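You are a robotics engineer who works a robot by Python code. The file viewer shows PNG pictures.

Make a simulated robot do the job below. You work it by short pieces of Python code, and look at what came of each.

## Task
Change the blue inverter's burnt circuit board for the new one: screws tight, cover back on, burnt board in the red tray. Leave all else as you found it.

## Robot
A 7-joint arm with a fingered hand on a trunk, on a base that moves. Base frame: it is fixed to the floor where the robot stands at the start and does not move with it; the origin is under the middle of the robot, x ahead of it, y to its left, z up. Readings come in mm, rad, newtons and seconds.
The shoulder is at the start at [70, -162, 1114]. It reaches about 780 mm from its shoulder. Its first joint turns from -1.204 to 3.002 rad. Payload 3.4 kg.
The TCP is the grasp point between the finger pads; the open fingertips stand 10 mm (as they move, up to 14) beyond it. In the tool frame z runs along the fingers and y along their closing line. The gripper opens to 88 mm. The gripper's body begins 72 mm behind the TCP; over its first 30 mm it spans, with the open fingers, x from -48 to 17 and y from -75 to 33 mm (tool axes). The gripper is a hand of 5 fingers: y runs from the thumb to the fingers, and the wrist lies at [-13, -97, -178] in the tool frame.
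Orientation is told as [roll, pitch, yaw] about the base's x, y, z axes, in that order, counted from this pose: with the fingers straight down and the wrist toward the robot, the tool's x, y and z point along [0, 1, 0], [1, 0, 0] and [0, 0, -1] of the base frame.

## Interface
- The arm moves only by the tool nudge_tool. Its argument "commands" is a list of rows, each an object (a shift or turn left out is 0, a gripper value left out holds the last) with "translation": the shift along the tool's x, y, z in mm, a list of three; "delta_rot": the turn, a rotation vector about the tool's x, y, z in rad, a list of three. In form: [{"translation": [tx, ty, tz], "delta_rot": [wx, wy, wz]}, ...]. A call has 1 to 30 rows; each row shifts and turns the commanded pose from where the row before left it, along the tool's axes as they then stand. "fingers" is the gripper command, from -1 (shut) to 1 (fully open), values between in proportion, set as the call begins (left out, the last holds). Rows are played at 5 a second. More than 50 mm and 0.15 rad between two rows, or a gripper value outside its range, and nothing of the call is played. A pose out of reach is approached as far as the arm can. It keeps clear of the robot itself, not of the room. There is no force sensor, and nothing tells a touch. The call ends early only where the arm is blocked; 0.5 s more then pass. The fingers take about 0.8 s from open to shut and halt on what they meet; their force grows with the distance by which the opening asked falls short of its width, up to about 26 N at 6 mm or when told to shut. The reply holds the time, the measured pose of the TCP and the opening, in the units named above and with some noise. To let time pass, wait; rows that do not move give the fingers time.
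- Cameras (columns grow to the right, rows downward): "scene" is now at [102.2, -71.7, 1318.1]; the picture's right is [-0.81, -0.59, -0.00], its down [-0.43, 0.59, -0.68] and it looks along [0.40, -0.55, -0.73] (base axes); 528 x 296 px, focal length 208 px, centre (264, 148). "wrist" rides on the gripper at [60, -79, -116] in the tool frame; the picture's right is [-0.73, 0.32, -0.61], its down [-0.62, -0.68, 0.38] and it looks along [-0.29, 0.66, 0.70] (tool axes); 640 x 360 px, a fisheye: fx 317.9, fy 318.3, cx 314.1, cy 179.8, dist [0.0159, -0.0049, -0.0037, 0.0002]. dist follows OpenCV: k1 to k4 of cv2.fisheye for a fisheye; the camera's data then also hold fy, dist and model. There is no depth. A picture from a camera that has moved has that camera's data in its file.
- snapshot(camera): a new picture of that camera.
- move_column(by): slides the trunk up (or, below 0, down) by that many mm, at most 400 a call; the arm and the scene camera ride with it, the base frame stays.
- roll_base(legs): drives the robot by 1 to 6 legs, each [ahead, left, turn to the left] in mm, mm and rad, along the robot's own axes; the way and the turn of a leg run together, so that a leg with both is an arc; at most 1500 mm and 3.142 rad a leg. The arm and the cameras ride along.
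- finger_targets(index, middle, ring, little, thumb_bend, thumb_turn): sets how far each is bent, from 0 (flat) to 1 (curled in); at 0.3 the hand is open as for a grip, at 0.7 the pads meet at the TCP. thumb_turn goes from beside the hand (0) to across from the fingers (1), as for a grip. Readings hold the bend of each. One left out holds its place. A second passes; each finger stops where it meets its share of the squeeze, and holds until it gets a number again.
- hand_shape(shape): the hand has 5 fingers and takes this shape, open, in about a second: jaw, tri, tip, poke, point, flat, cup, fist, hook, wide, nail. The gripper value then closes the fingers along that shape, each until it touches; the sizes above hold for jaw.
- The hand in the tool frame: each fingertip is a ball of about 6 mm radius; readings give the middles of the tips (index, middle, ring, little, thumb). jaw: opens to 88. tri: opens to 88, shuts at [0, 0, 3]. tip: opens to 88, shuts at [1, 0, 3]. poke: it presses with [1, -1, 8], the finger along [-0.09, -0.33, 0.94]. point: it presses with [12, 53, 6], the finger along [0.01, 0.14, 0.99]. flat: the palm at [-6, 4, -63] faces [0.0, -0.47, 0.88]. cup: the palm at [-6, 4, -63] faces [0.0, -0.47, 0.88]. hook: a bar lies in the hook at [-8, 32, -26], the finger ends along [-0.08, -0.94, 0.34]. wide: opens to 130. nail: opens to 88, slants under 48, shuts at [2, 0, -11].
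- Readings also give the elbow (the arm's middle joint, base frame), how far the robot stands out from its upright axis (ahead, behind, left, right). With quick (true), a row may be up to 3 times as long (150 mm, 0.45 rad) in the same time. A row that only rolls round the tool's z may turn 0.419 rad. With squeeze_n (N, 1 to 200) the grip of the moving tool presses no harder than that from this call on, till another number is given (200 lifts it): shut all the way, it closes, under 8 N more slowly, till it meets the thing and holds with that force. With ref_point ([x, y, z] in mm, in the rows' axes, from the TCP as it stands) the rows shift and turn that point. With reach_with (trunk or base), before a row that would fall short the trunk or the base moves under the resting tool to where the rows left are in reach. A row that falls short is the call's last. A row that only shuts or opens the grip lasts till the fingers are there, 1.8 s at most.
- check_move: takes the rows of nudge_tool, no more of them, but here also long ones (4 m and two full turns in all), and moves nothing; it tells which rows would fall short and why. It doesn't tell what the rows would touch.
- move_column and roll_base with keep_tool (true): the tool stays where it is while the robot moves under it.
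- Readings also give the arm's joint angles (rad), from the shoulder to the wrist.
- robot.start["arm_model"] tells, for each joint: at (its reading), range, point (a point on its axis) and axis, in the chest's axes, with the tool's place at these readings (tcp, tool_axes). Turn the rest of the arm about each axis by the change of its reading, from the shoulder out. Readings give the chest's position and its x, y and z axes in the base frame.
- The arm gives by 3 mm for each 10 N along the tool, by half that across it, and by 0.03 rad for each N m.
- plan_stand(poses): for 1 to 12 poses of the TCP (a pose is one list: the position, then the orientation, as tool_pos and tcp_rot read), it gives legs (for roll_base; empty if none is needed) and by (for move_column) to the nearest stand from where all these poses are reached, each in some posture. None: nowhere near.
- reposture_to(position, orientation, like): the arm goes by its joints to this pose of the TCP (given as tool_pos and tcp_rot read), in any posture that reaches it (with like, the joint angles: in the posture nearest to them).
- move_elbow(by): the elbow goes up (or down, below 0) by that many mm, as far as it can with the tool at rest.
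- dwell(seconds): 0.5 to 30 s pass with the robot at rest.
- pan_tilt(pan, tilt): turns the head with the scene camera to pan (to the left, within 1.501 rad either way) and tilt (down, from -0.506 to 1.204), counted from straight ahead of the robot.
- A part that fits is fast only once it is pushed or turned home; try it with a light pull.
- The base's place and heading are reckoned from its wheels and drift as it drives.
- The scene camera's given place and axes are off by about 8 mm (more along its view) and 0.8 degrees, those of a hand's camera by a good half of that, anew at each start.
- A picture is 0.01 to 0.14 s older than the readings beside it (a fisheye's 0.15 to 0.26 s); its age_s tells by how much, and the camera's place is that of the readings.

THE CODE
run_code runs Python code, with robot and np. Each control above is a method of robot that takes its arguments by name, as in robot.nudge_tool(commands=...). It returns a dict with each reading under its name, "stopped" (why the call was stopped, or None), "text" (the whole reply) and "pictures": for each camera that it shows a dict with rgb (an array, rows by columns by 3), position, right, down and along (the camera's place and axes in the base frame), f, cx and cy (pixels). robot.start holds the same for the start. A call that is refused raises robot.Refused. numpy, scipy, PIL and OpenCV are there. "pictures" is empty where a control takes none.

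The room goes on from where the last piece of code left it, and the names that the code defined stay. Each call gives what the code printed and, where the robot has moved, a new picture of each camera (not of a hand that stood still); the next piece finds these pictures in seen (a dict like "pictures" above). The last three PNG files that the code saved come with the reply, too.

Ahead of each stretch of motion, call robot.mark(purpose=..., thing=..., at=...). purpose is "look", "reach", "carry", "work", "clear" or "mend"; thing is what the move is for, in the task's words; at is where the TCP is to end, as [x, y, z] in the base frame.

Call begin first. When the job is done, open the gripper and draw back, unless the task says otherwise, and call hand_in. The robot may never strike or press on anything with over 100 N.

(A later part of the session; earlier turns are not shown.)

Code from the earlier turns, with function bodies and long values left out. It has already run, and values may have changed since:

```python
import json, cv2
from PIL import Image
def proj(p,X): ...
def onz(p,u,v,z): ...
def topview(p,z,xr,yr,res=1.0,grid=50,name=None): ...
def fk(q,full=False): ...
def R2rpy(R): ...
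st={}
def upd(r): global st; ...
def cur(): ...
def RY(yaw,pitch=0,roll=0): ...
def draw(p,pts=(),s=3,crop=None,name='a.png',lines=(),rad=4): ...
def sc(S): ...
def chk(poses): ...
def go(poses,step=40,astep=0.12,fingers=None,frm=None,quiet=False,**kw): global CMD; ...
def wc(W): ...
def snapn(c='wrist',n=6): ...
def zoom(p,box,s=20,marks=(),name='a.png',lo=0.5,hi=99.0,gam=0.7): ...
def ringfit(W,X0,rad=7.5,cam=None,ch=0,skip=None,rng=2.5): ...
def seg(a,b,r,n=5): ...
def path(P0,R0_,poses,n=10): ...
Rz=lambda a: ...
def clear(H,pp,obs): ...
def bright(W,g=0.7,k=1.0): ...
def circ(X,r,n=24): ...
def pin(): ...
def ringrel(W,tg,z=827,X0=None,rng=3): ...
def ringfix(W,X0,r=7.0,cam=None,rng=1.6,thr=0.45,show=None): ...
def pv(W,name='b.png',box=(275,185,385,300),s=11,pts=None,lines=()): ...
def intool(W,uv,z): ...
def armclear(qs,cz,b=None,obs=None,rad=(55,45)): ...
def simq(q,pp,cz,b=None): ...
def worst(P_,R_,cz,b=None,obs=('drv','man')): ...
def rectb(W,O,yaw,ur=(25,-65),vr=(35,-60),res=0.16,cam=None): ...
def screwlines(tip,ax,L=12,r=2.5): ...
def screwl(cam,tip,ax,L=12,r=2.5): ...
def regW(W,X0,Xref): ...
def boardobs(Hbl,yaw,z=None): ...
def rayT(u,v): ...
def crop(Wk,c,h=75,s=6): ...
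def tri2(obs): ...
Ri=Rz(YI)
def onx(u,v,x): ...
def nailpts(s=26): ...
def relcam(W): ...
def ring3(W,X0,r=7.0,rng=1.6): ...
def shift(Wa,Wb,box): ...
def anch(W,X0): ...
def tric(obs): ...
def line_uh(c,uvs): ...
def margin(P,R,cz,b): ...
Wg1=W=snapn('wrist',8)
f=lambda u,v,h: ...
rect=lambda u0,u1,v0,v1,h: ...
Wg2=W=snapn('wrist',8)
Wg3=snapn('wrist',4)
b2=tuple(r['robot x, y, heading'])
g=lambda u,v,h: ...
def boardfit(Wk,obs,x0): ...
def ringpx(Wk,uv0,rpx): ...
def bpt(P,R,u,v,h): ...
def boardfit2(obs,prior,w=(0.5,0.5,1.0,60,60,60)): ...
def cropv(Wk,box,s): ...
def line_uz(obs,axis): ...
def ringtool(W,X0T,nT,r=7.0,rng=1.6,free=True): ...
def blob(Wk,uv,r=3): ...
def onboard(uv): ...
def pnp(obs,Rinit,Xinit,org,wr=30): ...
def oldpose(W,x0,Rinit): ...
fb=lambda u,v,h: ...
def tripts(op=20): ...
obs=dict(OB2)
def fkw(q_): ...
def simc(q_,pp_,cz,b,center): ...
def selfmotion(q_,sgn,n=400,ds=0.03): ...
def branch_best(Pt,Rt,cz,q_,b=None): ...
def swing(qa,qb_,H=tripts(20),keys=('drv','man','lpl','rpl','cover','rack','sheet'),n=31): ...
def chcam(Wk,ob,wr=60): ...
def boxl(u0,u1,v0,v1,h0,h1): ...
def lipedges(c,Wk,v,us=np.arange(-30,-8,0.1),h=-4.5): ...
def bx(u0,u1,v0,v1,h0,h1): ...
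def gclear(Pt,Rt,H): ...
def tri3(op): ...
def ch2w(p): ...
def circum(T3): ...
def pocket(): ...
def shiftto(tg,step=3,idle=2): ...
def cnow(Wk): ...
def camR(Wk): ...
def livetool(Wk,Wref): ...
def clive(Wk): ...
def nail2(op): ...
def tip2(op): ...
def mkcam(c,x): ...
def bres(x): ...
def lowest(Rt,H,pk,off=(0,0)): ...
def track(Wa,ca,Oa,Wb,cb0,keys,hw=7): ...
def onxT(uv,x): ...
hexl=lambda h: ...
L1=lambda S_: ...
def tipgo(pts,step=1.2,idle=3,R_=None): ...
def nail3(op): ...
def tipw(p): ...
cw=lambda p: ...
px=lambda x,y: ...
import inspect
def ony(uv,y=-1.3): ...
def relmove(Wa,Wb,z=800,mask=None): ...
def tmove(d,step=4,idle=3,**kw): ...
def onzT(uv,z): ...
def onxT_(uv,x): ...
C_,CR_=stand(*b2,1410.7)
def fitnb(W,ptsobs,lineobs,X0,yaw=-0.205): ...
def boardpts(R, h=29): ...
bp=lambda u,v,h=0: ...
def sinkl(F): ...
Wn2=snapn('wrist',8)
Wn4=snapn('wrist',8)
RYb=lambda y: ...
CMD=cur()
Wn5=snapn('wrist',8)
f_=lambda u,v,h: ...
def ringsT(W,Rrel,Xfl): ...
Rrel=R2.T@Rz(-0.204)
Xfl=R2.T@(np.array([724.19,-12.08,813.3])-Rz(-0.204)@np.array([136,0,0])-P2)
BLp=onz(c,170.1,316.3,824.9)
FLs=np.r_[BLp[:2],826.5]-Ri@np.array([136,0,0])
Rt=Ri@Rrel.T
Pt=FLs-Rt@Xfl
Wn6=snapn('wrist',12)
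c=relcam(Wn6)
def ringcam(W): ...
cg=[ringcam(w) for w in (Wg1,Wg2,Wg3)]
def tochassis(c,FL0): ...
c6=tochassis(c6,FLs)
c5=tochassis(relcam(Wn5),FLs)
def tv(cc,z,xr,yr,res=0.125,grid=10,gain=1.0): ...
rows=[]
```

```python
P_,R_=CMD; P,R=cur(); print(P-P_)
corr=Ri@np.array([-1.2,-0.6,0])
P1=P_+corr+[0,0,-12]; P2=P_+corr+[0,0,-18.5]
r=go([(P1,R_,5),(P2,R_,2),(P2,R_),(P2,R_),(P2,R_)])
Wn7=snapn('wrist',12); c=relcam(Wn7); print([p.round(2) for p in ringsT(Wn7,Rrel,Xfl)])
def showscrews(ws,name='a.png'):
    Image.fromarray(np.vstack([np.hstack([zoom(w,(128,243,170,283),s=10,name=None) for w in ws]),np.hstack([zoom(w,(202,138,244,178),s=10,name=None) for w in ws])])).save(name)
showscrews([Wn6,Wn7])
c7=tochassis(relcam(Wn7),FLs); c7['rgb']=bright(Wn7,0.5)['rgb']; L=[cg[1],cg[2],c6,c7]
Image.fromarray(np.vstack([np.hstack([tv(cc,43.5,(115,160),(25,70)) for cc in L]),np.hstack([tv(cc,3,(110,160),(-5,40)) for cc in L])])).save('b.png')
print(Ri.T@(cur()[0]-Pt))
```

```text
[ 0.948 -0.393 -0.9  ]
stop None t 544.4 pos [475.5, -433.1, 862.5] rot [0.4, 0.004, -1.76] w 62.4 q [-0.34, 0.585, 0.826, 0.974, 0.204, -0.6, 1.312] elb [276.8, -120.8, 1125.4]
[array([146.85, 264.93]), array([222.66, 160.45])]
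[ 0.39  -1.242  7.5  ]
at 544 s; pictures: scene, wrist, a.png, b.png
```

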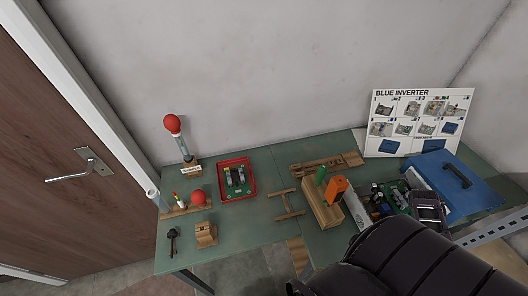

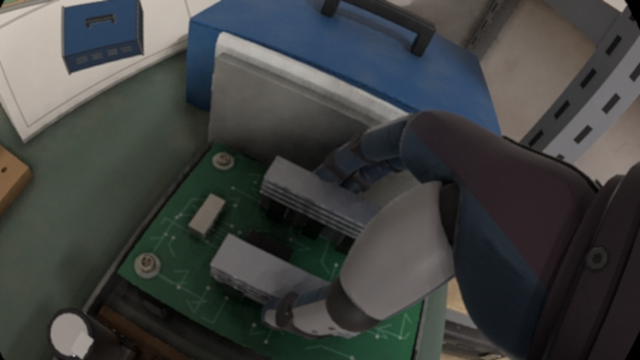

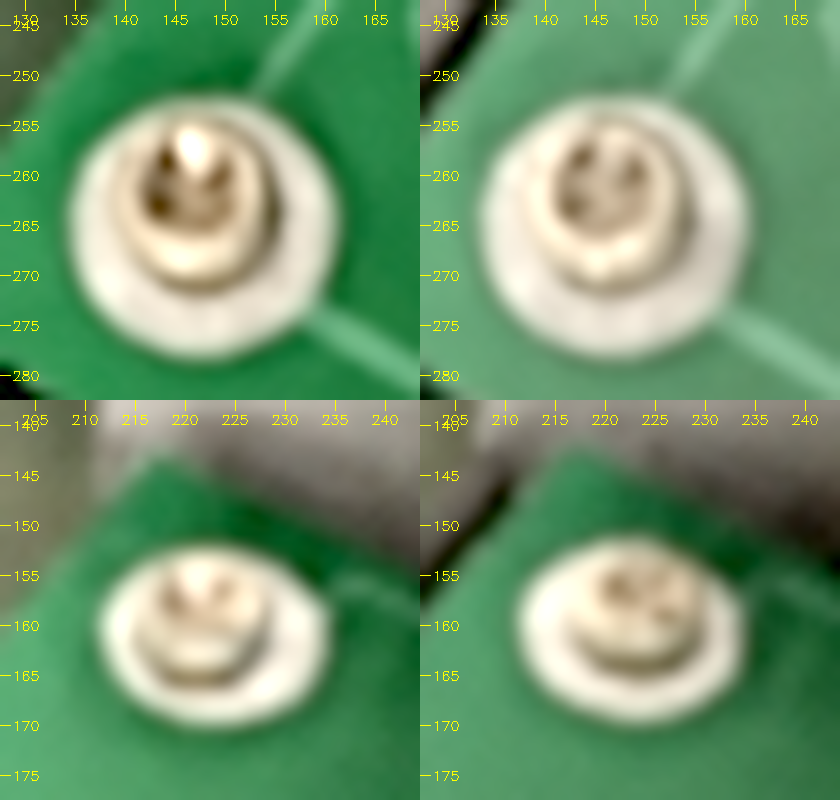

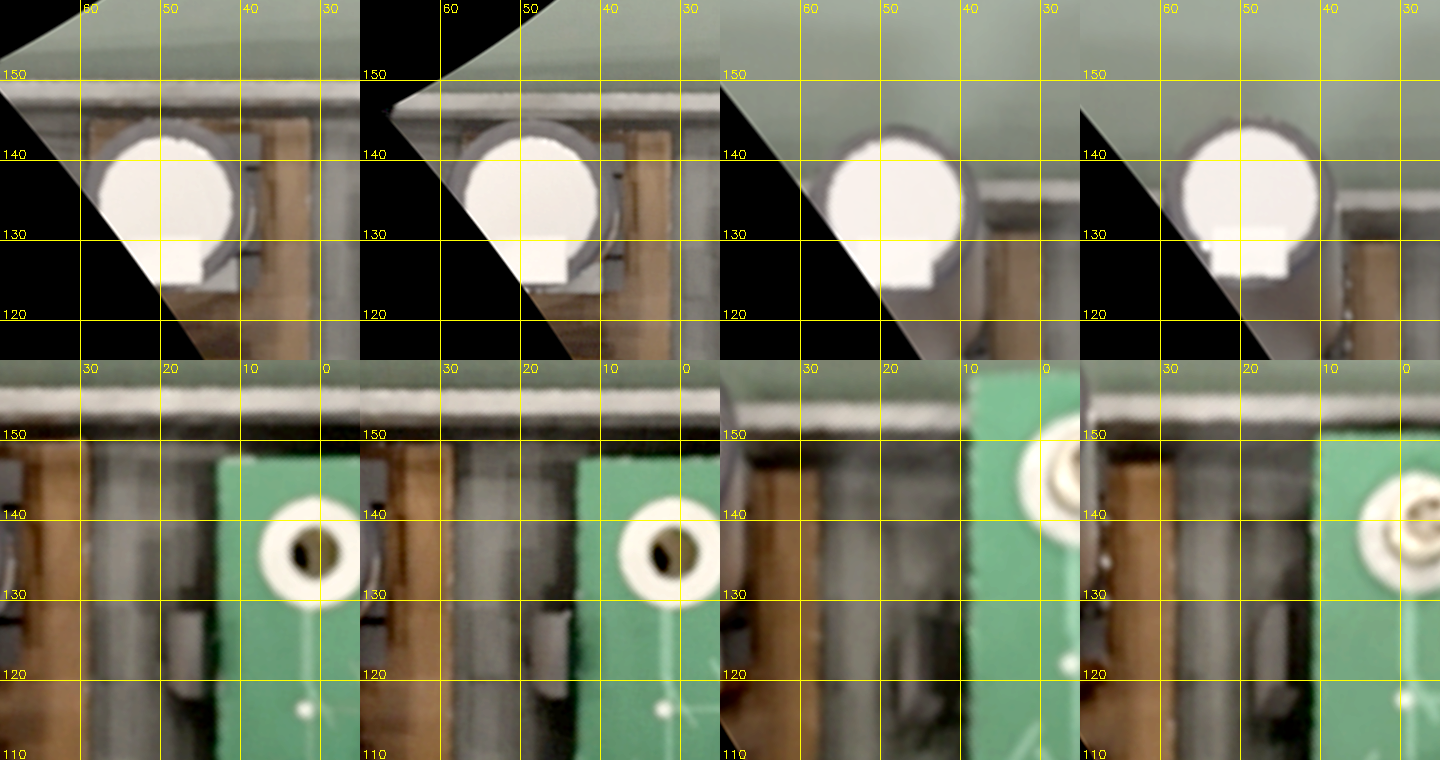

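```python
S=snapn('scene',12); cs=sc(S); X=FLs+[0,0,9]; uv=proj(cs,X); print(uv)
zoom(S,(int(uv[0])-35,int(uv[1])-40,int(uv[0])+35,int(uv[1])+20),s=14,name='a.png',marks=[uv,proj(cs,X+Ri@[136,0,0])])
print(proj(relcam(Wn7),X))
zoom(Wn7,(380,270,470,360),s=9,name='b.png')
```

```text
[403.842 218.62 ]
[388.371 376.225]
at 544 s; pictures: a.png, b.png
```

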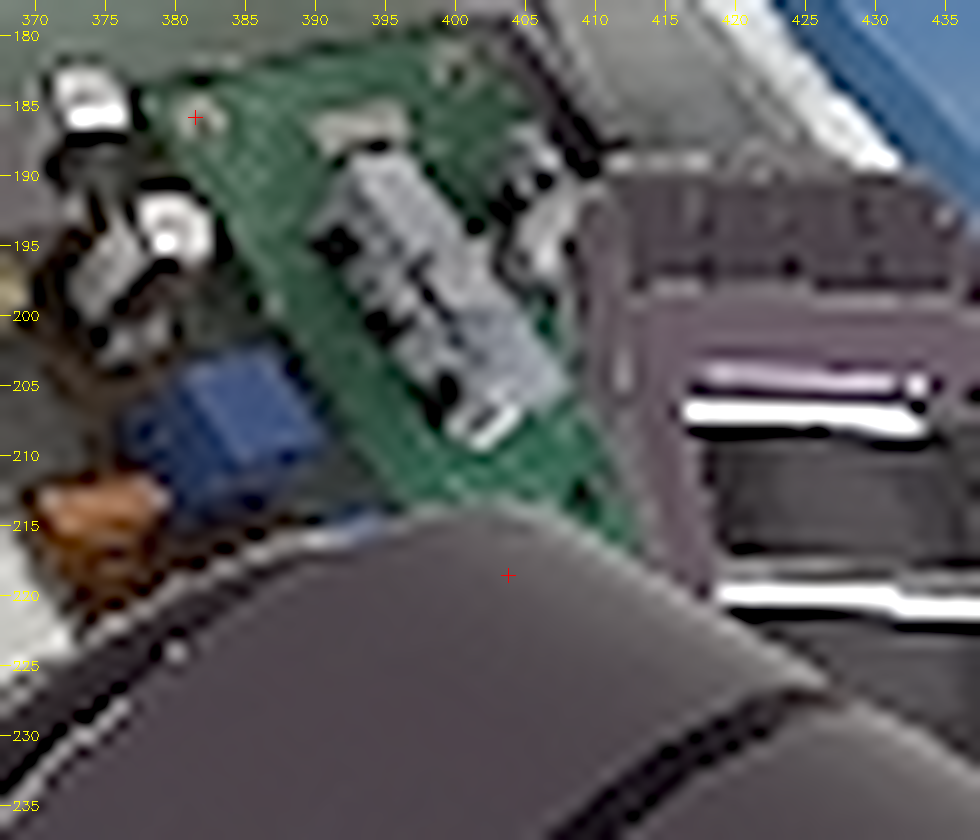

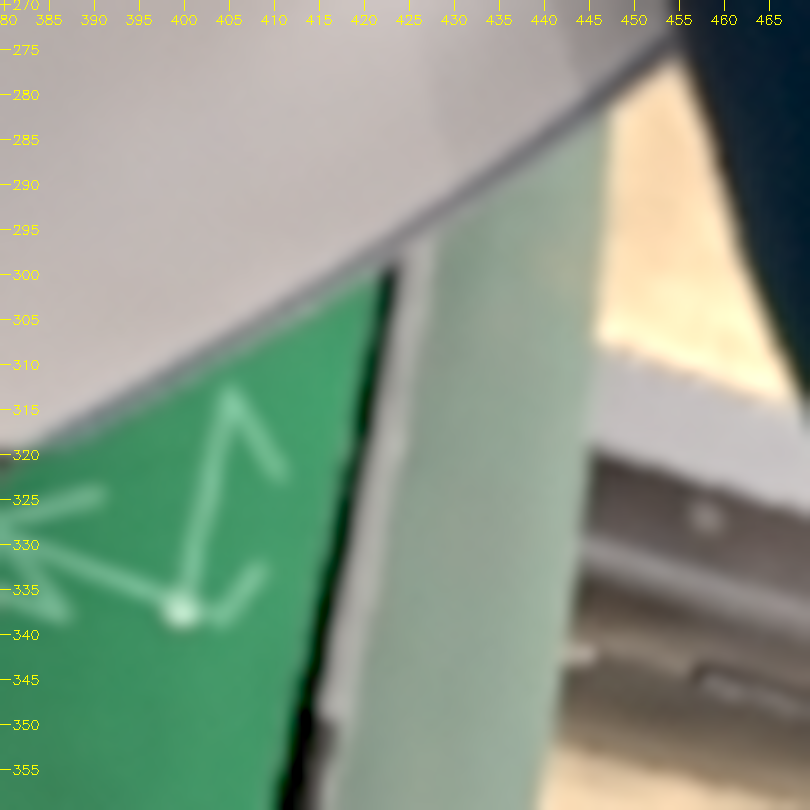

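```python
robot.mark(purpose='work', thing='new board into its seat', at=Pt.round().tolist())
P_,R_=CMD; piv=FLs+Ri@np.array([136,-20,0])
def wig(dy,dz,du=0.4,dv=0.6):
    Rw=Rz(dy); p=P_+Ri@np.array([du,dv,0]); q=piv+Rw@(p-piv); q[2]=P_[2]+dz; return (q,Rw@R_)
ps=[wig(-0.006,-0.4),wig(-0.012,-0.8),wig(-0.012,-1.1),wig(-0.003,-1.4,0.9),wig(0.004,-1.7),wig(0.004,-2.0),wig(-0.004,-2.4,-0.1),wig(-0.004,-3.0),wig(-0.004,-4.2),wig(-0.004,-5.4),wig(-0.004,-6.6),wig(-0.004,-7.6)]
r=go(ps+[ps[-1]]*3)
Wn8=snapn('wrist',12); print([p.round(2) for p in ringsT(Wn8,Rrel,Xfl)])
showscrews([Wn7,Wn8])
c8=tochassis(relcam(Wn8),FLs); c8['rgb']=bright(Wn8,0.5)['rgb']; L=[cg[1],cg[2],c7,c8]
Image.fromarray(np.vstack([np.hstack([tv(cc,43.5,(115,160),(25,70)) for cc in L]),np.hstack([tv(cc,0,(110,160),(-5,40)) for cc in L])])).save('b.png')
print(Ri.T@(cur()[0]-Pt))
```

```text
stop None t 547.5 pos [475.1, -431.4, 857.0] rot [0.4, 0.006, -1.758] w 61.8 q [-0.328, 0.583, 0.82, 0.946, 0.201, -0.578, 1.309] elb [277.4, -122.7, 1124.6]
[array([148.5, 265.6]), array([223.61, 162.15])]
[-0.324  0.352  2.   ]
at 548 s; pictures: scene, wrist, a.png, b.png
```

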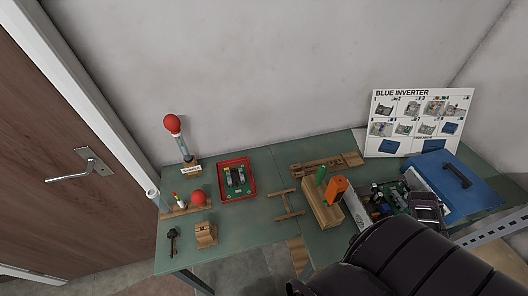

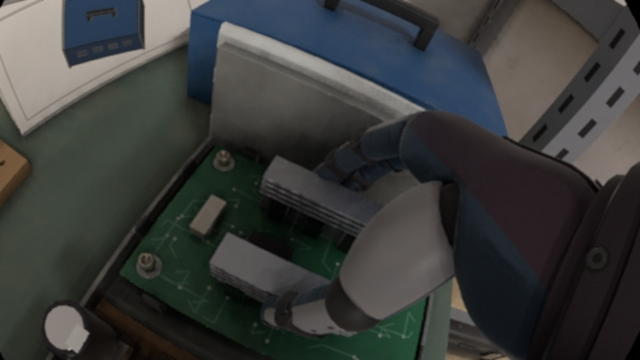

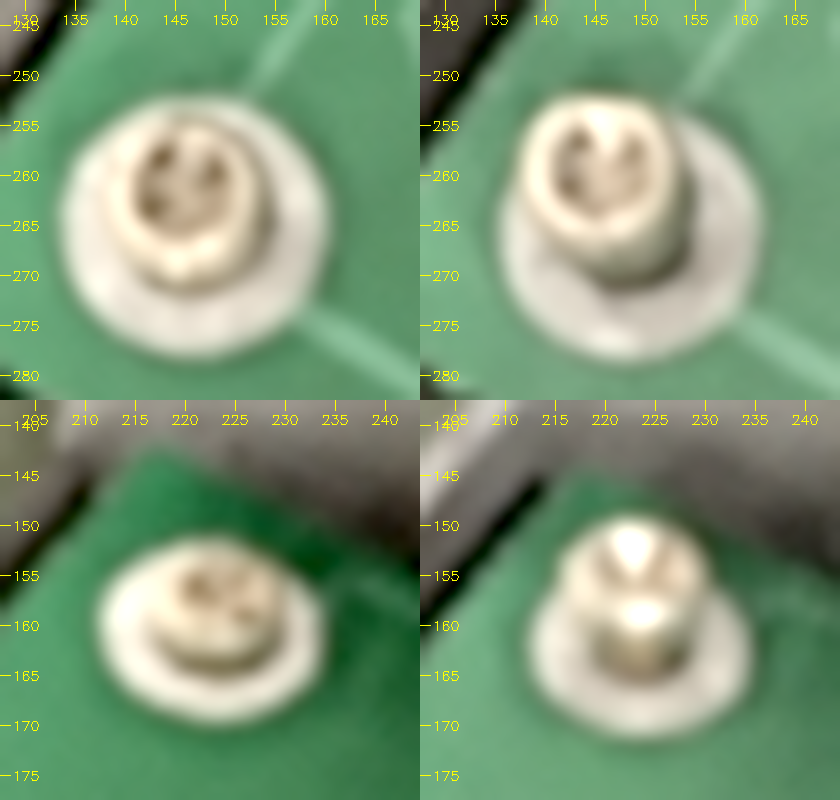

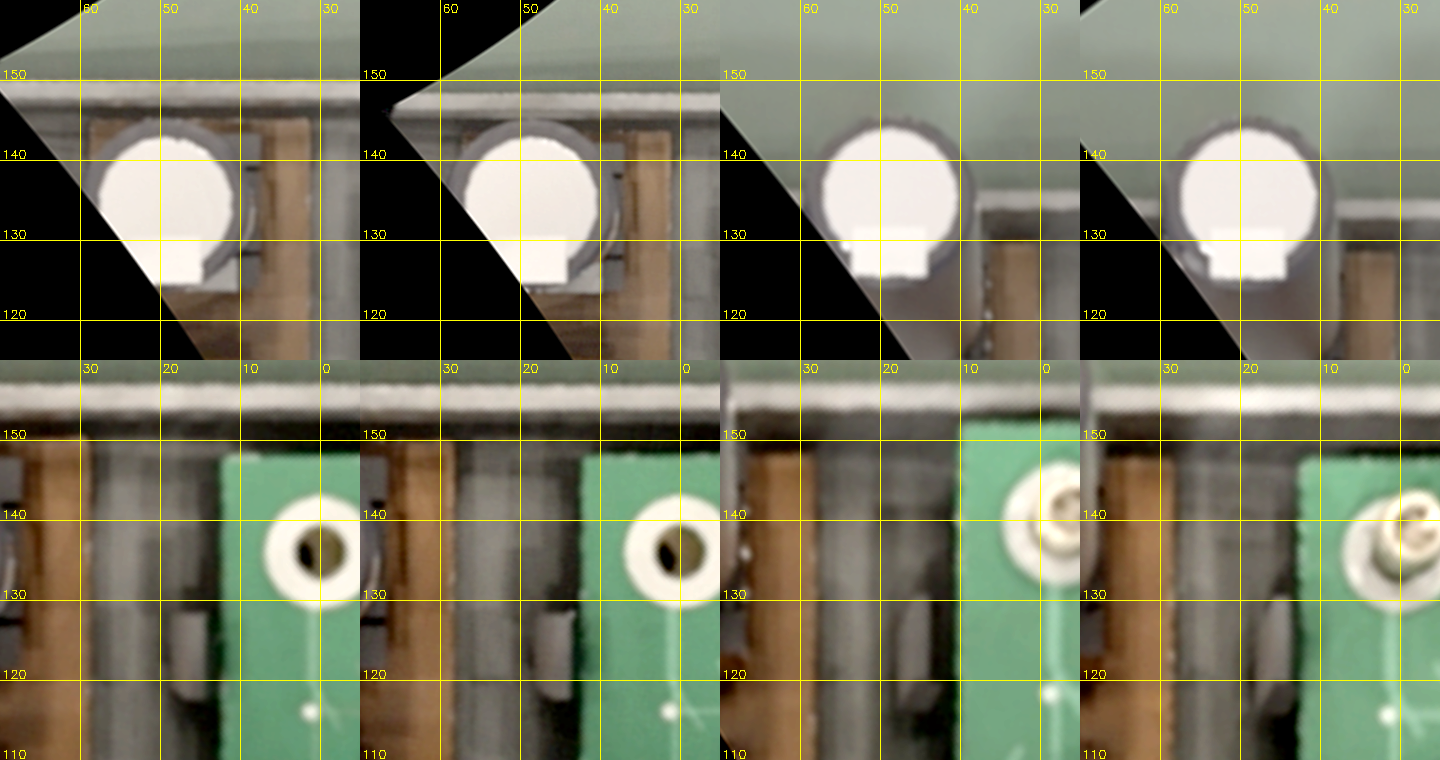

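```python
P_,R_=CMD
P1=P_+[0,0,-2.0]
r=go([(P1,R_,1),(P1,R_),(P1,R_),(P1,R_)])
Wn9=snapn('wrist',8); print([p.round(2) for p in ringsT(Wn9,Rrel,Xfl)])
robot.mark(purpose='clear', thing='new board', at=(P1+[0,0,60]).round().tolist())
r=go([(P1,R_)]*3,fingers=2*80/88-1)
Wn10=snapn('wrist',8); print([p.round(2) for p in ringsT(Wn10,Rrel,Xfl)])
showscrews([Wn8,Wn9,Wn10])
```

```text
stop None t 548.6 pos [474.3, -430.7, 855.7] rot [0.404, 0.003, -1.759] w 61.5 q [-0.319, 0.585, 0.817, 0.929, 0.197, -0.567, 1.307] elb [281.7, -122.9, 1125.1]
[array([147.63, 264.8 ]), array([222.96, 160.61])]
stop None t 550.4 pos [474.0, -431.4, 853.5] rot [0.402, 0.003, -1.758] w 80.0 q [-0.318, 0.585, 0.815, 0.925, 0.197, -0.564, 1.307] elb [281.7, -122.9, 1125.1]
[array([146.47, 261.83]), array([222.55, 157.55])]
at 550 s; pictures: scene, wrist, a.png
```

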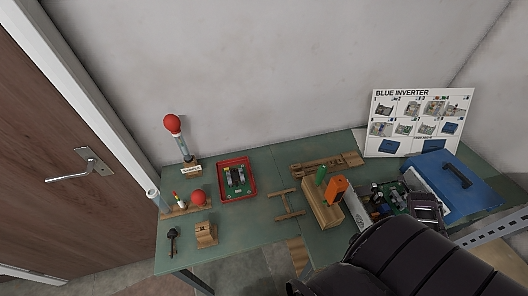

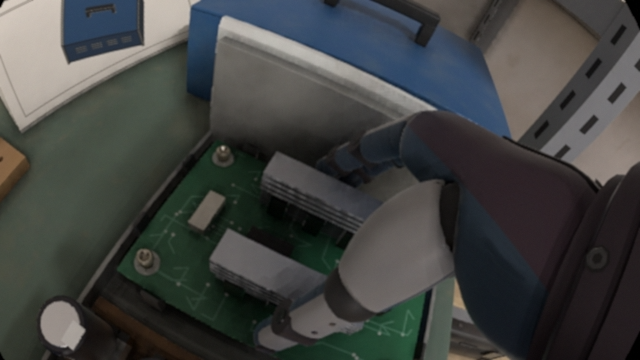

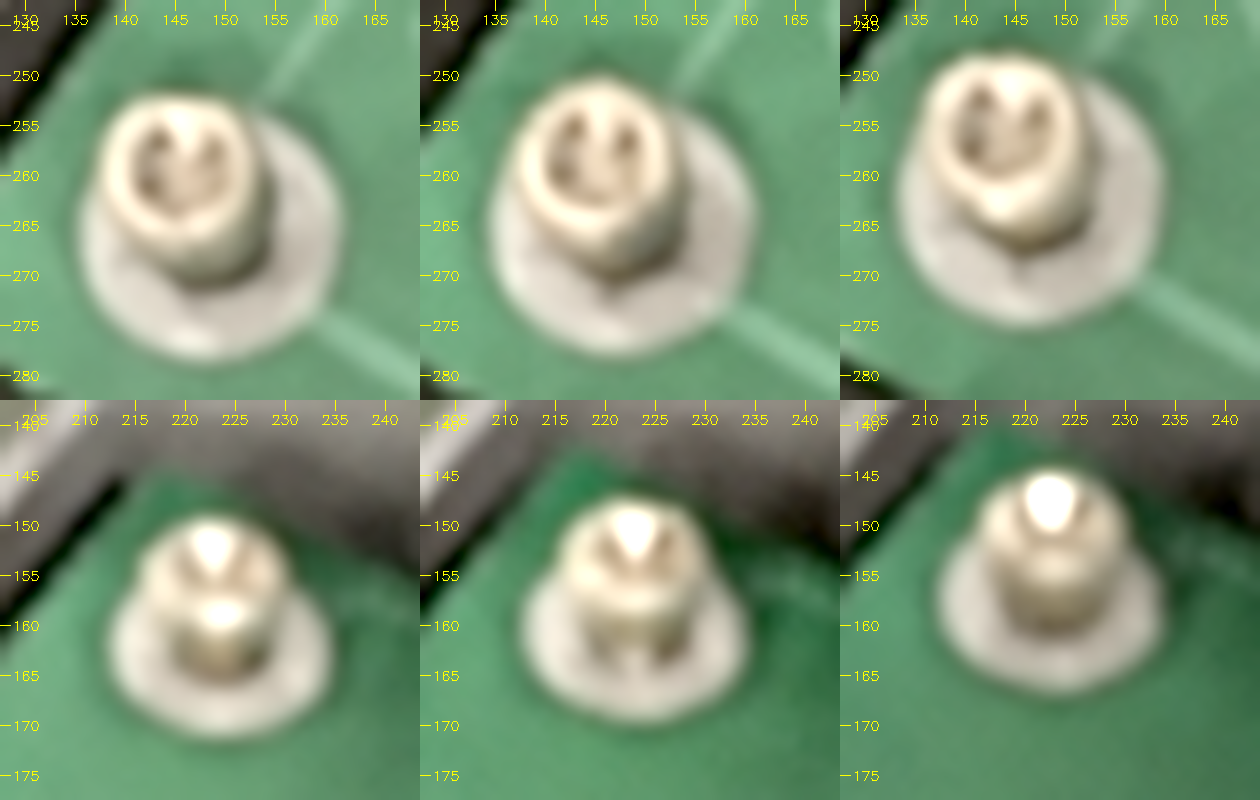

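```python
P_,R_=CMD
q_=np.array(st['joint angles']); cz=st['chest position'][2]
E=np.array([560,-116,914.]); nS=np.array([0.105,0.994,0.016])
pk=np.array([1,-1,8.]); fd=np.array([-0.09,-0.33,0.94])
res_=[]
for yaw in (-1.2,-0.9,-0.6,-0.3,0,0.3):
  for pitch in (-0.6,-0.3,0,0.2):
    for roll in (-1.1,-0.8,-0.5,-0.2):
        R=RY(yaw,pitch,roll); a=-(R@fd)@nS
        if a<0.6: continue
        m=margin(E-R@pk,R,cz,b2)
        if m is not None: res_.append((round(m[0],2),round(a,2),yaw,pitch,roll,m[1].round(1).tolist(),(E-R@pk+R@np.array([-13,-97,-178])).round().tolist()))
for x in sorted(res_,reverse=True)[:16]: print(x)
Pl=P_+np.array([0,4,85])
r=go([(P_+[0,2,45],R_,20),(Pl,RY(-1.7,0,0.38),25),(Pl+[-15,25,15],RY(-1.2,-0.05,0.15),25)]+[(Pl+[-15,25,15],RY(-1.2,-0.05,0.15))]*3)
Wn11=snapn('wrist',10); c=relcam(Wn11); uv=proj(c,FLs+[0,0,3]); print(uv)
Image.fromarray(bright(Wn11,0.55)['rgb']).resize((1600,900),Image.LANCZOS).save('a.png')
```

```text
(np.float64(0.56), np.float64(0.76), 0, -0.3, -0.8, [-0.6, 0.2, 0.1, 1.9, -1.0, -0.7, 0.7], [427.0, 8.0, 1019.0])
(np.float64(0.55), np.float64(0.97), 0.3, 0.2, -1.1, [-0.6, 0.2, 0.2, 2.0, -0.8, -0.7, -0.2], [441.0, 14.0, 1028.0])
(np.float64(0.55), np.float64(0.94), 0.3, 0, -1.1, [-0.6, 0.2, 0.1, 1.9, -1.0, -0.6, 0.2], [421.0, 8.0, 1011.0])
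(np.float64(0.55), np.float64(0.84), 0.3, -0.6, -1.1, [-0.6, 0.2, 0.1, 1.6, -2.0, -0.8, 1.6], [385.0, -3.0, 940.0])
(np.float64(0.54), np.float64(0.74), 0, -0.6, -0.8, [-0.6, 0.2, 0.1, 1.8, -1.6, -0.7, 1.4], [402.0, 8.0, 975.0])
(np.float64(0.52), np.float64(0.9), 0.3, -0.3, -1.1, [-0.6, 0.2, 0.1, 1.8, -1.6, -0.6, 1.0], [398.0, 1.0, 978.0])
(np.float64(0.49), np.float64(0.9), 0, -0.3, -1.1, [-0.5, 0.1, 0.1, 1.8, -1.5, -0.9, 0.8], [440.0, 43.0, 978.0])
(np.float64(0.48), np.float64(0.91), 0, 0, -1.1, [-0.5, 0.1, 0.1, 1.9, -1.1, -0.9, 0.2], [464.0, 43.0, 1011.0])
(np.float64(0.48), np.float64(0.78), 0, 0, -0.8, [-0.5, 0.1, 0.3, 2.0, -0.6, -0.9, -0.1], [464.0, 8.0, 1054.0])
(np.float64(0.48), np.float64(0.74), 0.3, -0.3, -0.8, [-0.7, 0.1, 0.3, 1.9, -0.7, -0.2, 0.3], [396.0, -37.0, 1019.0])
(np.float64(0.47), np.float64(0.82), 0.3, 0, -0.8, [-0.6, 0.1, 0.4, 2.0, -0.2, -0.6, -0.4], [432.0, -26.0, 1054.0])
(np.float64(0.47), np.float64(0.66), 0.3, -0.6, -0.8, [-0.7, 0.1, 0.3, 1.7, -2.3, -0.4, 2.1], [372.0, -45.0, 975.0])
(np.float64(0.46), np.float64(0.75), -0.3, -0.6, -0.8, [-0.5, 0.1, 0.1, 1.7, -1.5, -1.0, 1.2], [446.0, 49.0, 975.0])
(np.float64(0.45), np.float64(0.89), 0, -0.6, -1.1, [-0.5, 0.1, 0.1, 1.6, -1.9, -0.9, 1.3], [426.0, 43.0, 940.0])
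(np.float64(0.45), np.float64(0.86), 0.3, 0.2, -0.8, [-0.5, 0.1, 0.4, 2.1, -0.2, -0.9, -0.6], [460.0, -17.0, 1070.0])
(np.float64(0.45), np.float64(0.63), 0.3, 0, -0.5, [-0.6, 0.2, 0.5, 2.1, 0.3, -0.8, -0.6], [446.0, -71.0, 1084.0])
stop None t 553.1 pos [459.5, -400.8, 954.1] rot [0.154, -0.051, -1.198] w 80.0 q [-0.855, 0.691, 0.838, 1.473, 0.599, -0.717, 0.932] elb [187.1, -160.1, 1200.4]
[250.194 353.034]
at 553 s; pictures: scene, wrist, a.png
```

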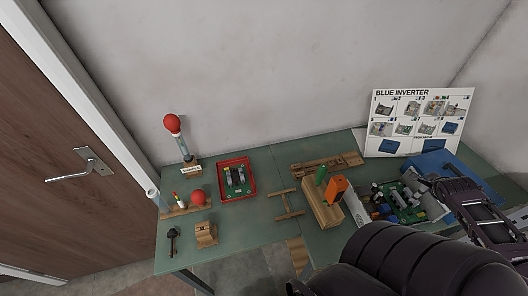

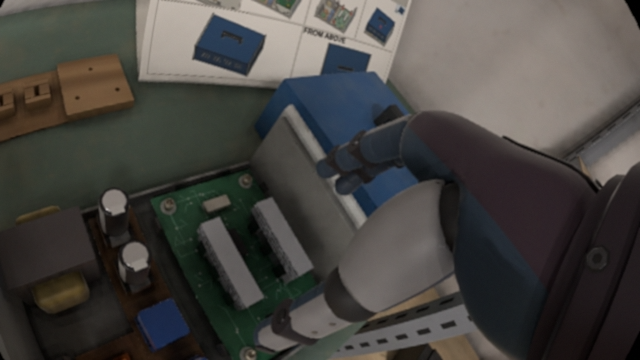

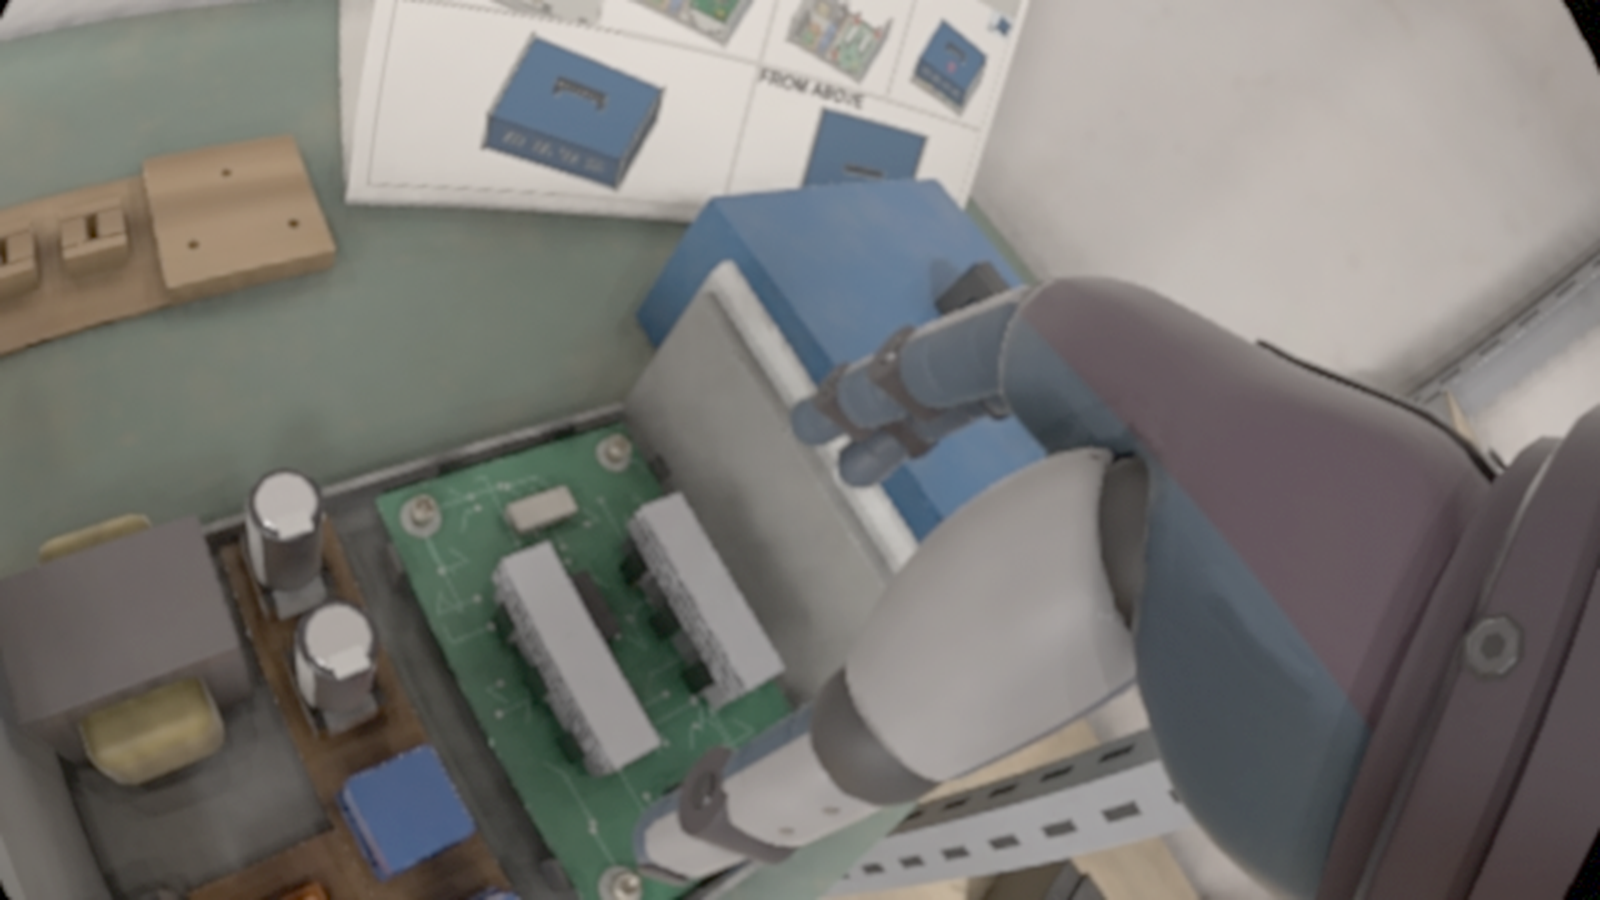

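```python
Wn11=snapn('wrist',24); c=relcam(Wn11)
ims=[]
for p in ((0,0,0),(136,0,0),(136,-81,0)):
    X=FLs+Ri@np.array(p,float); rf=ringfit(Wn11,X,7.0,cam=c,rng=2.5); Xc=rf[0]; print(rf)
    u,v=rf[2]; v0=min(int(v)-14,360-26)
    ims.append(zoom(Wn11,(int(u)-13,v0,int(u)+15,v0+26),s=22,name=None,marks=[proj(c,Xc+[0,0,h]) for h in (0,3.7,6.7,14.1)],gam=1))
Image.fromarray(np.hstack(ims)).save('a.png')
S=snapn('scene',12); cs=sc(S); uv=proj(cs,FLs); zoom(S,(int(uv[0])-35,int(uv[1])-45,int(uv[0])+35,int(uv[1])+15),s=14,name='b.png',marks=[uv])
```

```text
(array([ 417.78 , -378.557,  826.5  ]), np.float64(6.745351785010721), array([247.413, 354.56 ]), np.float64(0.09966124920632202), 34)
(array([ 551.434, -404.807,  826.5  ]), np.float64(7.072434541159838), array([167.839, 206.456]), np.float64(0.07649718747255285), 44)
(array([ 536.062, -484.38 ,  826.5  ]), np.float64(6.90976406019522), array([244.828, 181.475]), np.float64(0.0847297270438423), 39)
at 553 s; pictures: a.png, b.png
```

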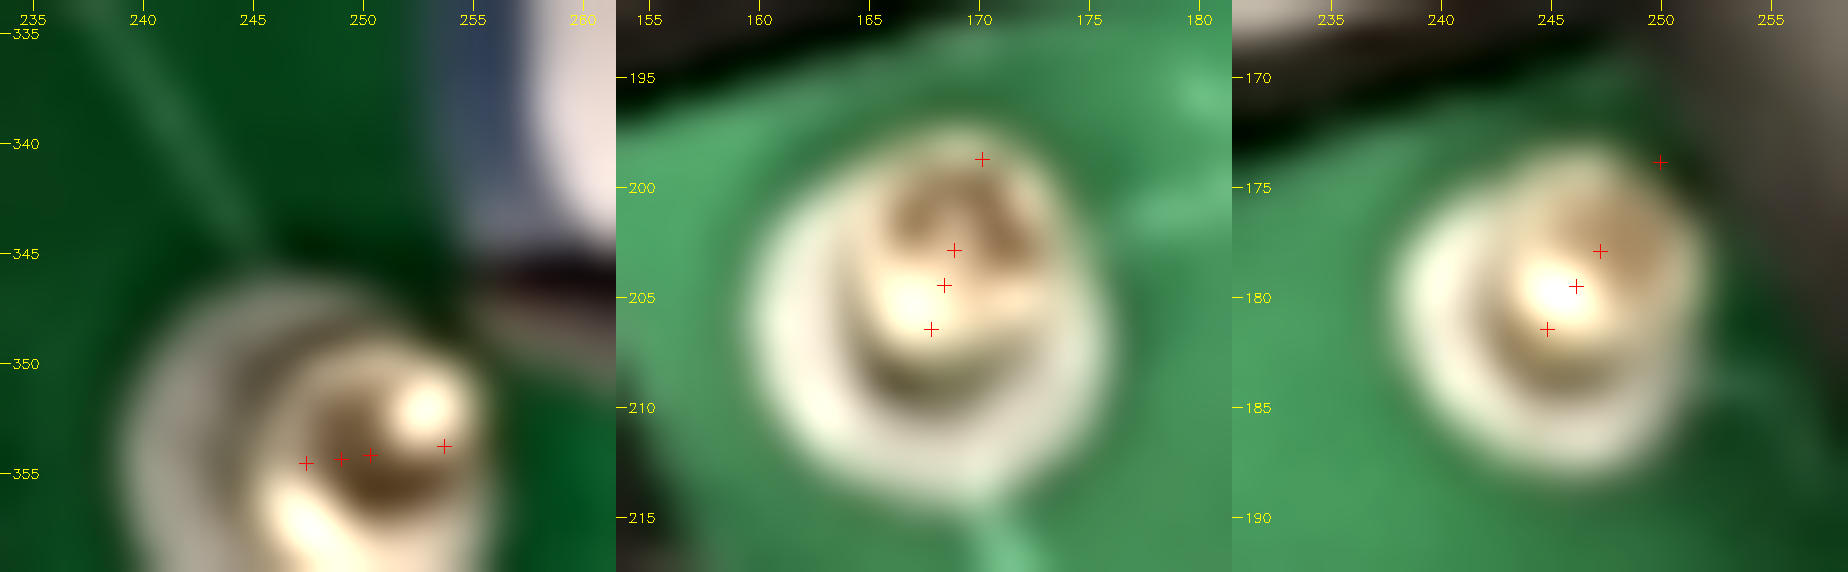

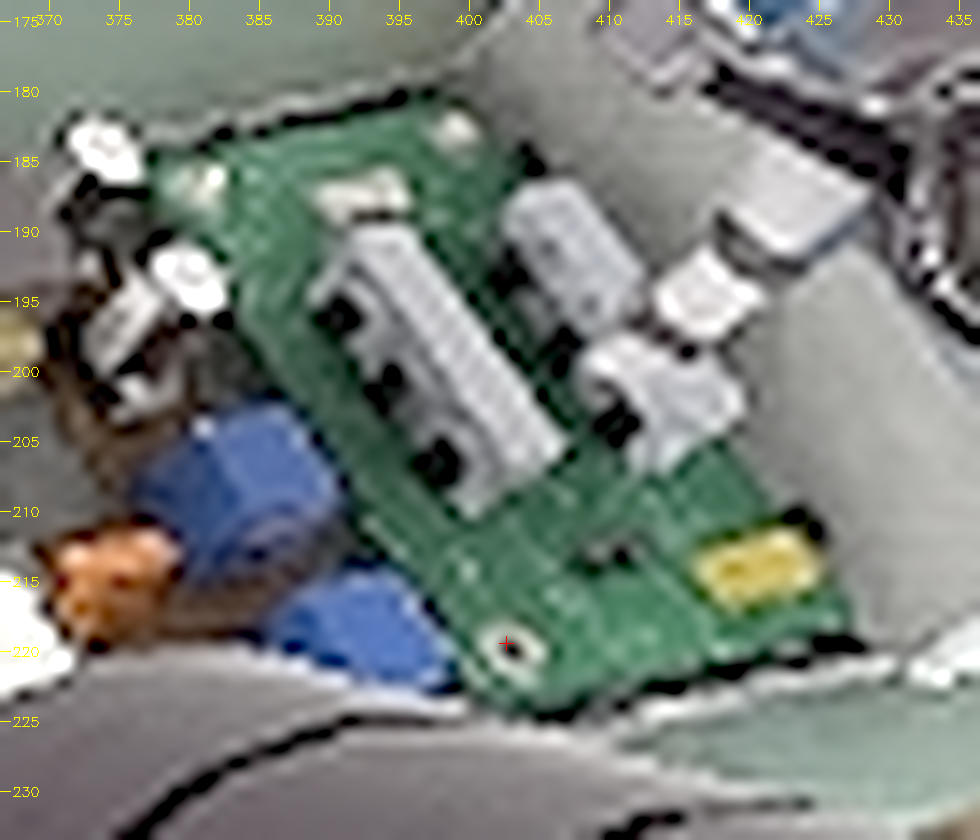

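```python
q_=np.array(st['joint angles']); cz=st['chest position'][2]; P_,R_=CMD
def pokepts():
    H=seg((1,-0.5,2.5),(4,10,-28),6.5)+seg((4,10,-28),(8,22,-62),9)
    H+=seg((0,-10,-30),(0,-38,-45),9)+seg((0,-38,-45),(0,-30,-80),13)
    for xx,dz in ((-8,0),(-22,-6),(-34,-12)): H+=seg((xx,22,-58+dz),(xx,29,-22+dz),8)+seg((xx,29,-22+dz),(xx,6,-19+dz),7)+seg((xx,6,-19+dz),(xx,-4,-42+dz),7)
    for xx in (-36,-15,6): H+=seg((xx,20,-62),(xx,-65,-108),12,8)
    H+=[(60,-79,-116,14),(64,-88,-126,14),(-13,-97,-178,45),(-13,-80,-140,35)]
    return np.array(H)
HP=pokepts()
print(obs['drv'],obs['slide'])
for Rk in (RY(0.0,-0.2,-1.0),RY(0.2,-0.1,-1.0)):
    Pk=E-Rk@pk
    ways=[((475,-290,975),RY(-0.9,-0.2,-0.15)),((480,-170,965),RY(-0.5,-0.25,-0.55)),((505,-85,935),RY(-0.1,-0.2,-0.9)),(Pk+nS*25,Rk),(Pk,Rk)]
    pp=path(P_,R_,ways,6); clear(HP,pp,{k:obs[k] for k in ('drv','blk','man','lpl')})
    for center in (0,0.05):
        qs,me=simc(q_,pp,cz,b2,center); print(center,me)
        for i in (5,11,17,23,29): print('  ',qs[i].round(2),(fk(qs[i],True)[2][3]@CR_.T+np.array([220.3,225.8,cz])).round())
    chk(ways)
```

```text
(array([ 557.819, -146.936,  975.67 ]), array([[ 0.105,  0.994, -0.015],
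       [ 0.994, -0.105,  0.017],
       [ 0.016, -0.017, -1.   ]]), array([20.6, 20.6, 53. ])) (array([ 557.348, -141.392,  913.756]), array([[ 0.105,  0.994, -0.015],
       [ 0.994, -0.105,  0.017],
       [ 0.016, -0.017, -1.   ]]), array([25.5,  4. ,  3.5]))
   drv 8.9 at step 29 pt [ 1. -0.  2.  6.]
   blk 40.5 at step 29 pt [ 1. -0.  2.  6.]
   man 51.9 at step 29 pt [ -8.  29. -22.   8.]
   lpl 57.8 at step 8 pt [ 1. -0.  2.  6.]
0 0.014060022216523714
   [-0.87  0.51  0.7   1.99  0.05 -0.99  0.98] [ 155. -115. 1179.]
   [-0.8   0.37  0.26  2.23 -0.58 -1.19  0.83] [ 147.  -68. 1145.]
   [-0.67  0.3  -0.12  2.07 -1.08 -1.19  0.68] [ 167.  -35. 1114.]
   [-0.49  0.33 -0.16  1.88 -1.12 -1.14  0.64] [ 216.  -33. 1091.]
   [-0.52  0.37 -0.12  1.87 -1.08 -1.1   0.67] [ 213.  -49. 1099.]
0.05 0.0013217783772390029
   [-0.66  0.32  0.84  1.99  0.1  -1.01  0.61] [ 170.  -62. 1127.]
   [-0.64 -0.01  0.52  2.23 -0.51 -0.94  0.36] [ 152.   43. 1101.]
   [-0.67 -0.    0.12  2.07 -1.14 -0.87  0.49] [ 147.   49. 1103.]
   [-0.5   0.1   0.05  1.88 -1.21 -0.89  0.51] [ 197.   28. 1081.]
   [-0.52  0.14  0.1   1.87 -1.16 -0.86  0.53] [ 194.   14. 1084.]
every row is in reach
fingertips at the last pose, as now bent (base frame): [[608.0, -109.0, 919.0], [606.0, -118.0, 931.0], [547.0, -83.0, 959.0], [544.0, -84.0, 970.0], [515.0, -113.0, 908.0]]
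   drv 8.8 at step 29 pt [ 1. -0.  2.  6.]
   blk 40.5 at step 29 pt [ 1. -0.  2.  6.]
   man 55.0 at step 29 pt [-34.  29. -34.   8.]
   lpl 57.8 at step 8 pt [ 1. -0.  2.  6.]
0 0.014060022216523714
   [-0.87  0.51  0.7   1.99  0.05 -0.99  0.98] [ 155. -115. 1179.]
   [-0.8   0.37  0.26  2.23 -0.58 -1.19  0.83] [ 147.  -68. 1145.]
   [-0.67  0.3  -0.12  2.07 -1.08 -1.19  0.68] [ 167.  -35. 1114.]
   [-0.56  0.46 -0.18  1.95 -1.   -1.03  0.55] [ 208.  -71. 1113.]
   [-0.6   0.5  -0.13  1.93 -0.97 -0.99  0.59] [ 206.  -86. 1123.]
0.05 0.0013217783772390029
   [-0.66  0.32  0.84  1.99  0.1  -1.01  0.61] [ 170.  -62. 1127.]
   [-0.64 -0.01  0.52  2.23 -0.51 -0.94  0.36] [ 152.   43. 1101.]
   [-0.67 -0.    0.12  2.07 -1.14 -0.87  0.49] [ 147.   49. 1103.]
   [-0.58  0.22  0.03  1.95 -1.03 -0.79  0.37] [ 183.  -11. 1097.]
   [-0.6   0.26  0.08  1.93 -1.   -0.75  0.39] [ 180.  -25. 1103.]
every row is in reach
fingertips at the last pose, as now bent (base frame): [[606.0, -100.0, 914.0], [606.0, -109.0, 927.0], [545.0, -86.0, 960.0], [544.0, -87.0, 971.0], [515.0, -122.0, 913.0]]
at 553 s; pictures: scene, wrist
```

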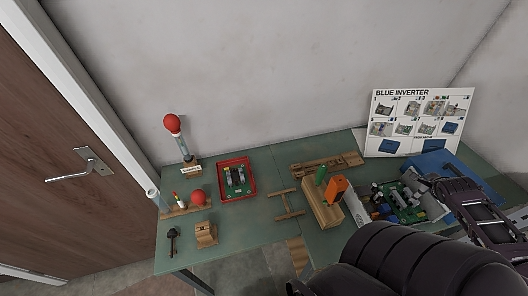

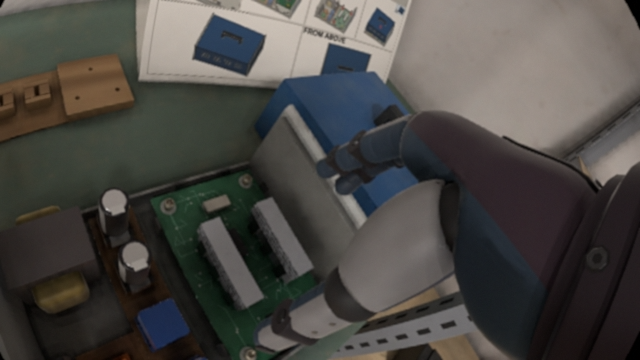

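```python
Rk=RY(0.05,-0.15,-1.0); Es=E-np.array([1.8,2.8,0]); Pk=Es-Rk@pk
robot.mark(purpose='reach', thing="driver's direction slide", at=Pk.round().tolist())
r=upd(robot.hand_shape(shape='poke')); print(r['fingertips'], r['width'])
ways=[((475,-290,975),RY(-0.9,-0.2,-0.15)),((480,-170,965),RY(-0.5,-0.25,-0.55)),((505,-85,935),RY(-0.1,-0.2,-0.9)),(Pk+nS*25,Rk,20)]
r=go(ways+[ways[-1]]*3,step=32)
Wk1=snapn('wrist',10); c=relcam(Wk1); print(st['fingertips'])
draw(dict(c,rgb=bright(Wk1,0.6)['rgb']),pts=[Es,Es-nS*9,cur()[0]+cur()[1]@pk],s=2.5,name='a.png')
```

```text
[[0.2, 4.0, 2.4], [-8.7, -3.0, -36.7], [-21.6, -6.3, -41.1], [-32.4, -7.5, -47.1], [8.6, 0.8, -33.4]] 0.0
stop None t 559.1 pos [561.1, -87.6, 920.6] rot [-1.0, -0.145, 0.049] w 0.0 q [-0.501, 0.316, -0.133, 1.913, -1.073, -1.086, 0.536] elb [209.7, -33.9, 1092.7]
[[1.4, 1.4, 2.9], [-8.0, -1.9, -40.3], [-20.5, -5.3, -45.7], [-30.2, -6.4, -52.1], [4.8, -3.2, -35.3]]
at 559 s; pictures: scene, wrist, a.png
```

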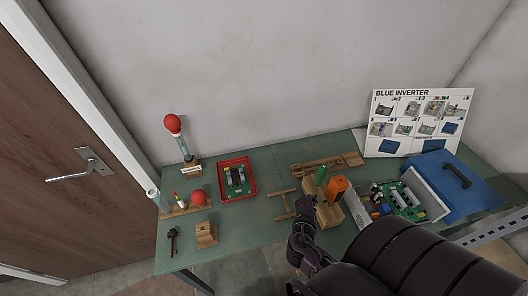

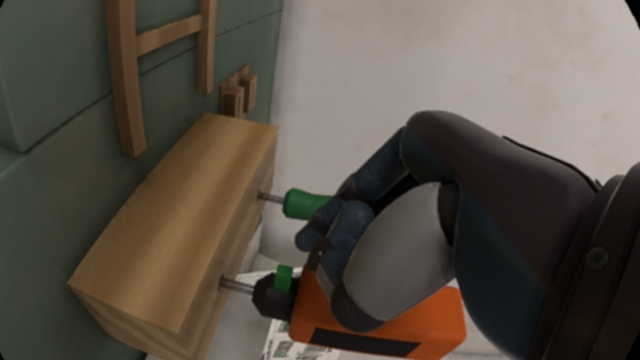

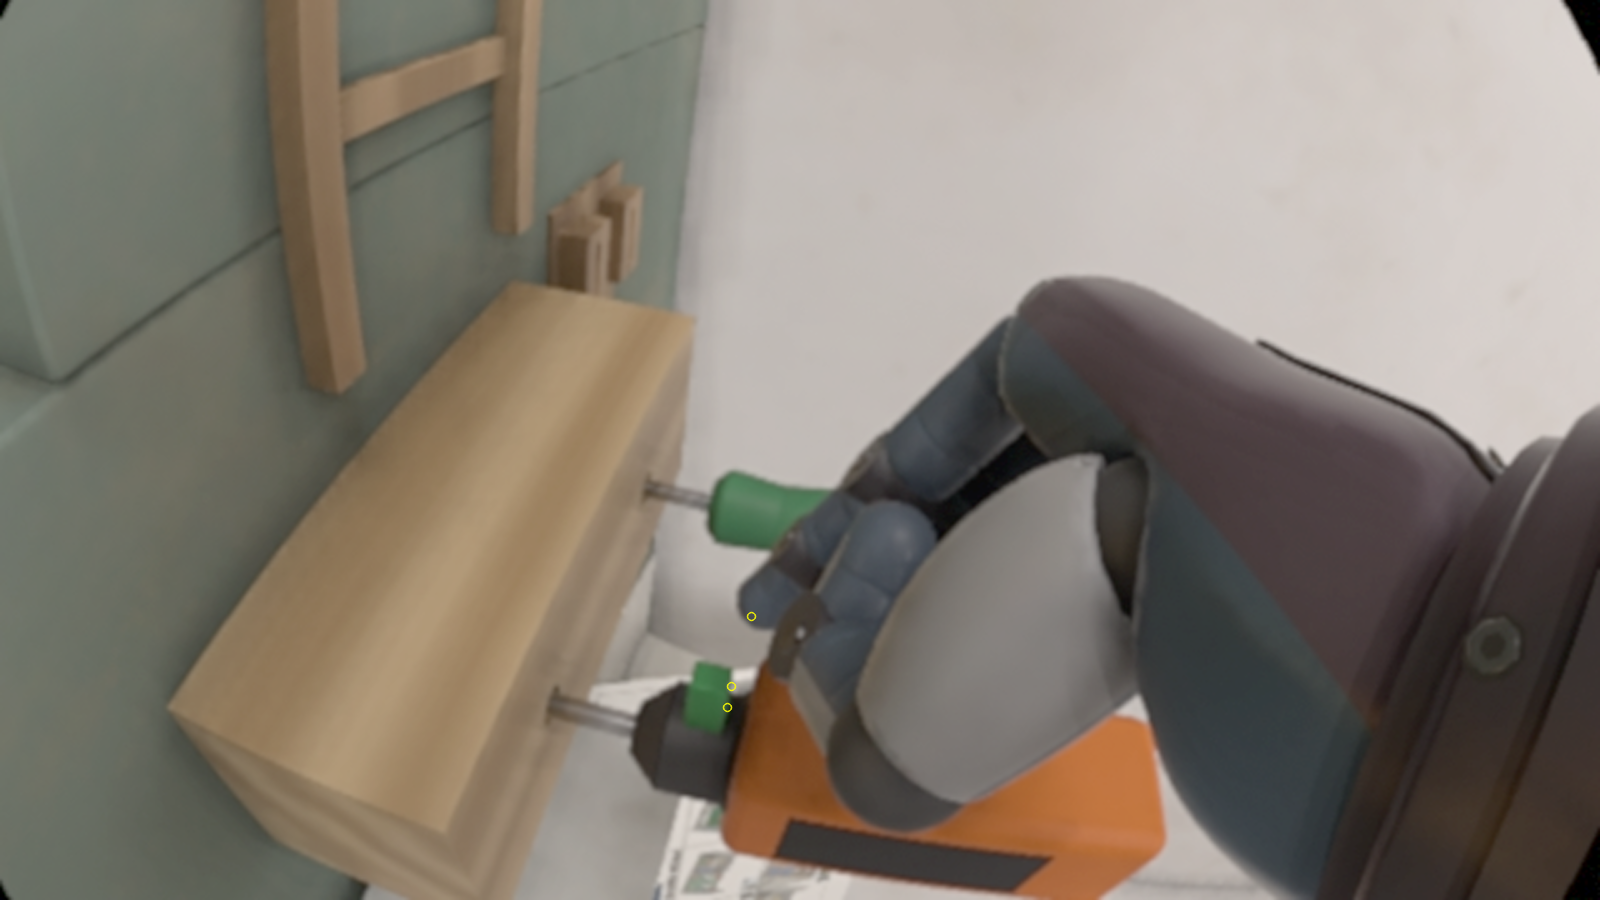

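```python
a=zoom(Wk1,(262,225,322,300),s=10,name=None); b_=zoom(Wn2,(475,50,535,125),s=10,name=None); d_=zoom(Wn4,(452,70,512,145),s=10,name=None)
Image.fromarray(np.hstack([a,b_,d_])).save('a.png')
```

```text
at 559 s; pictures: a.png
```

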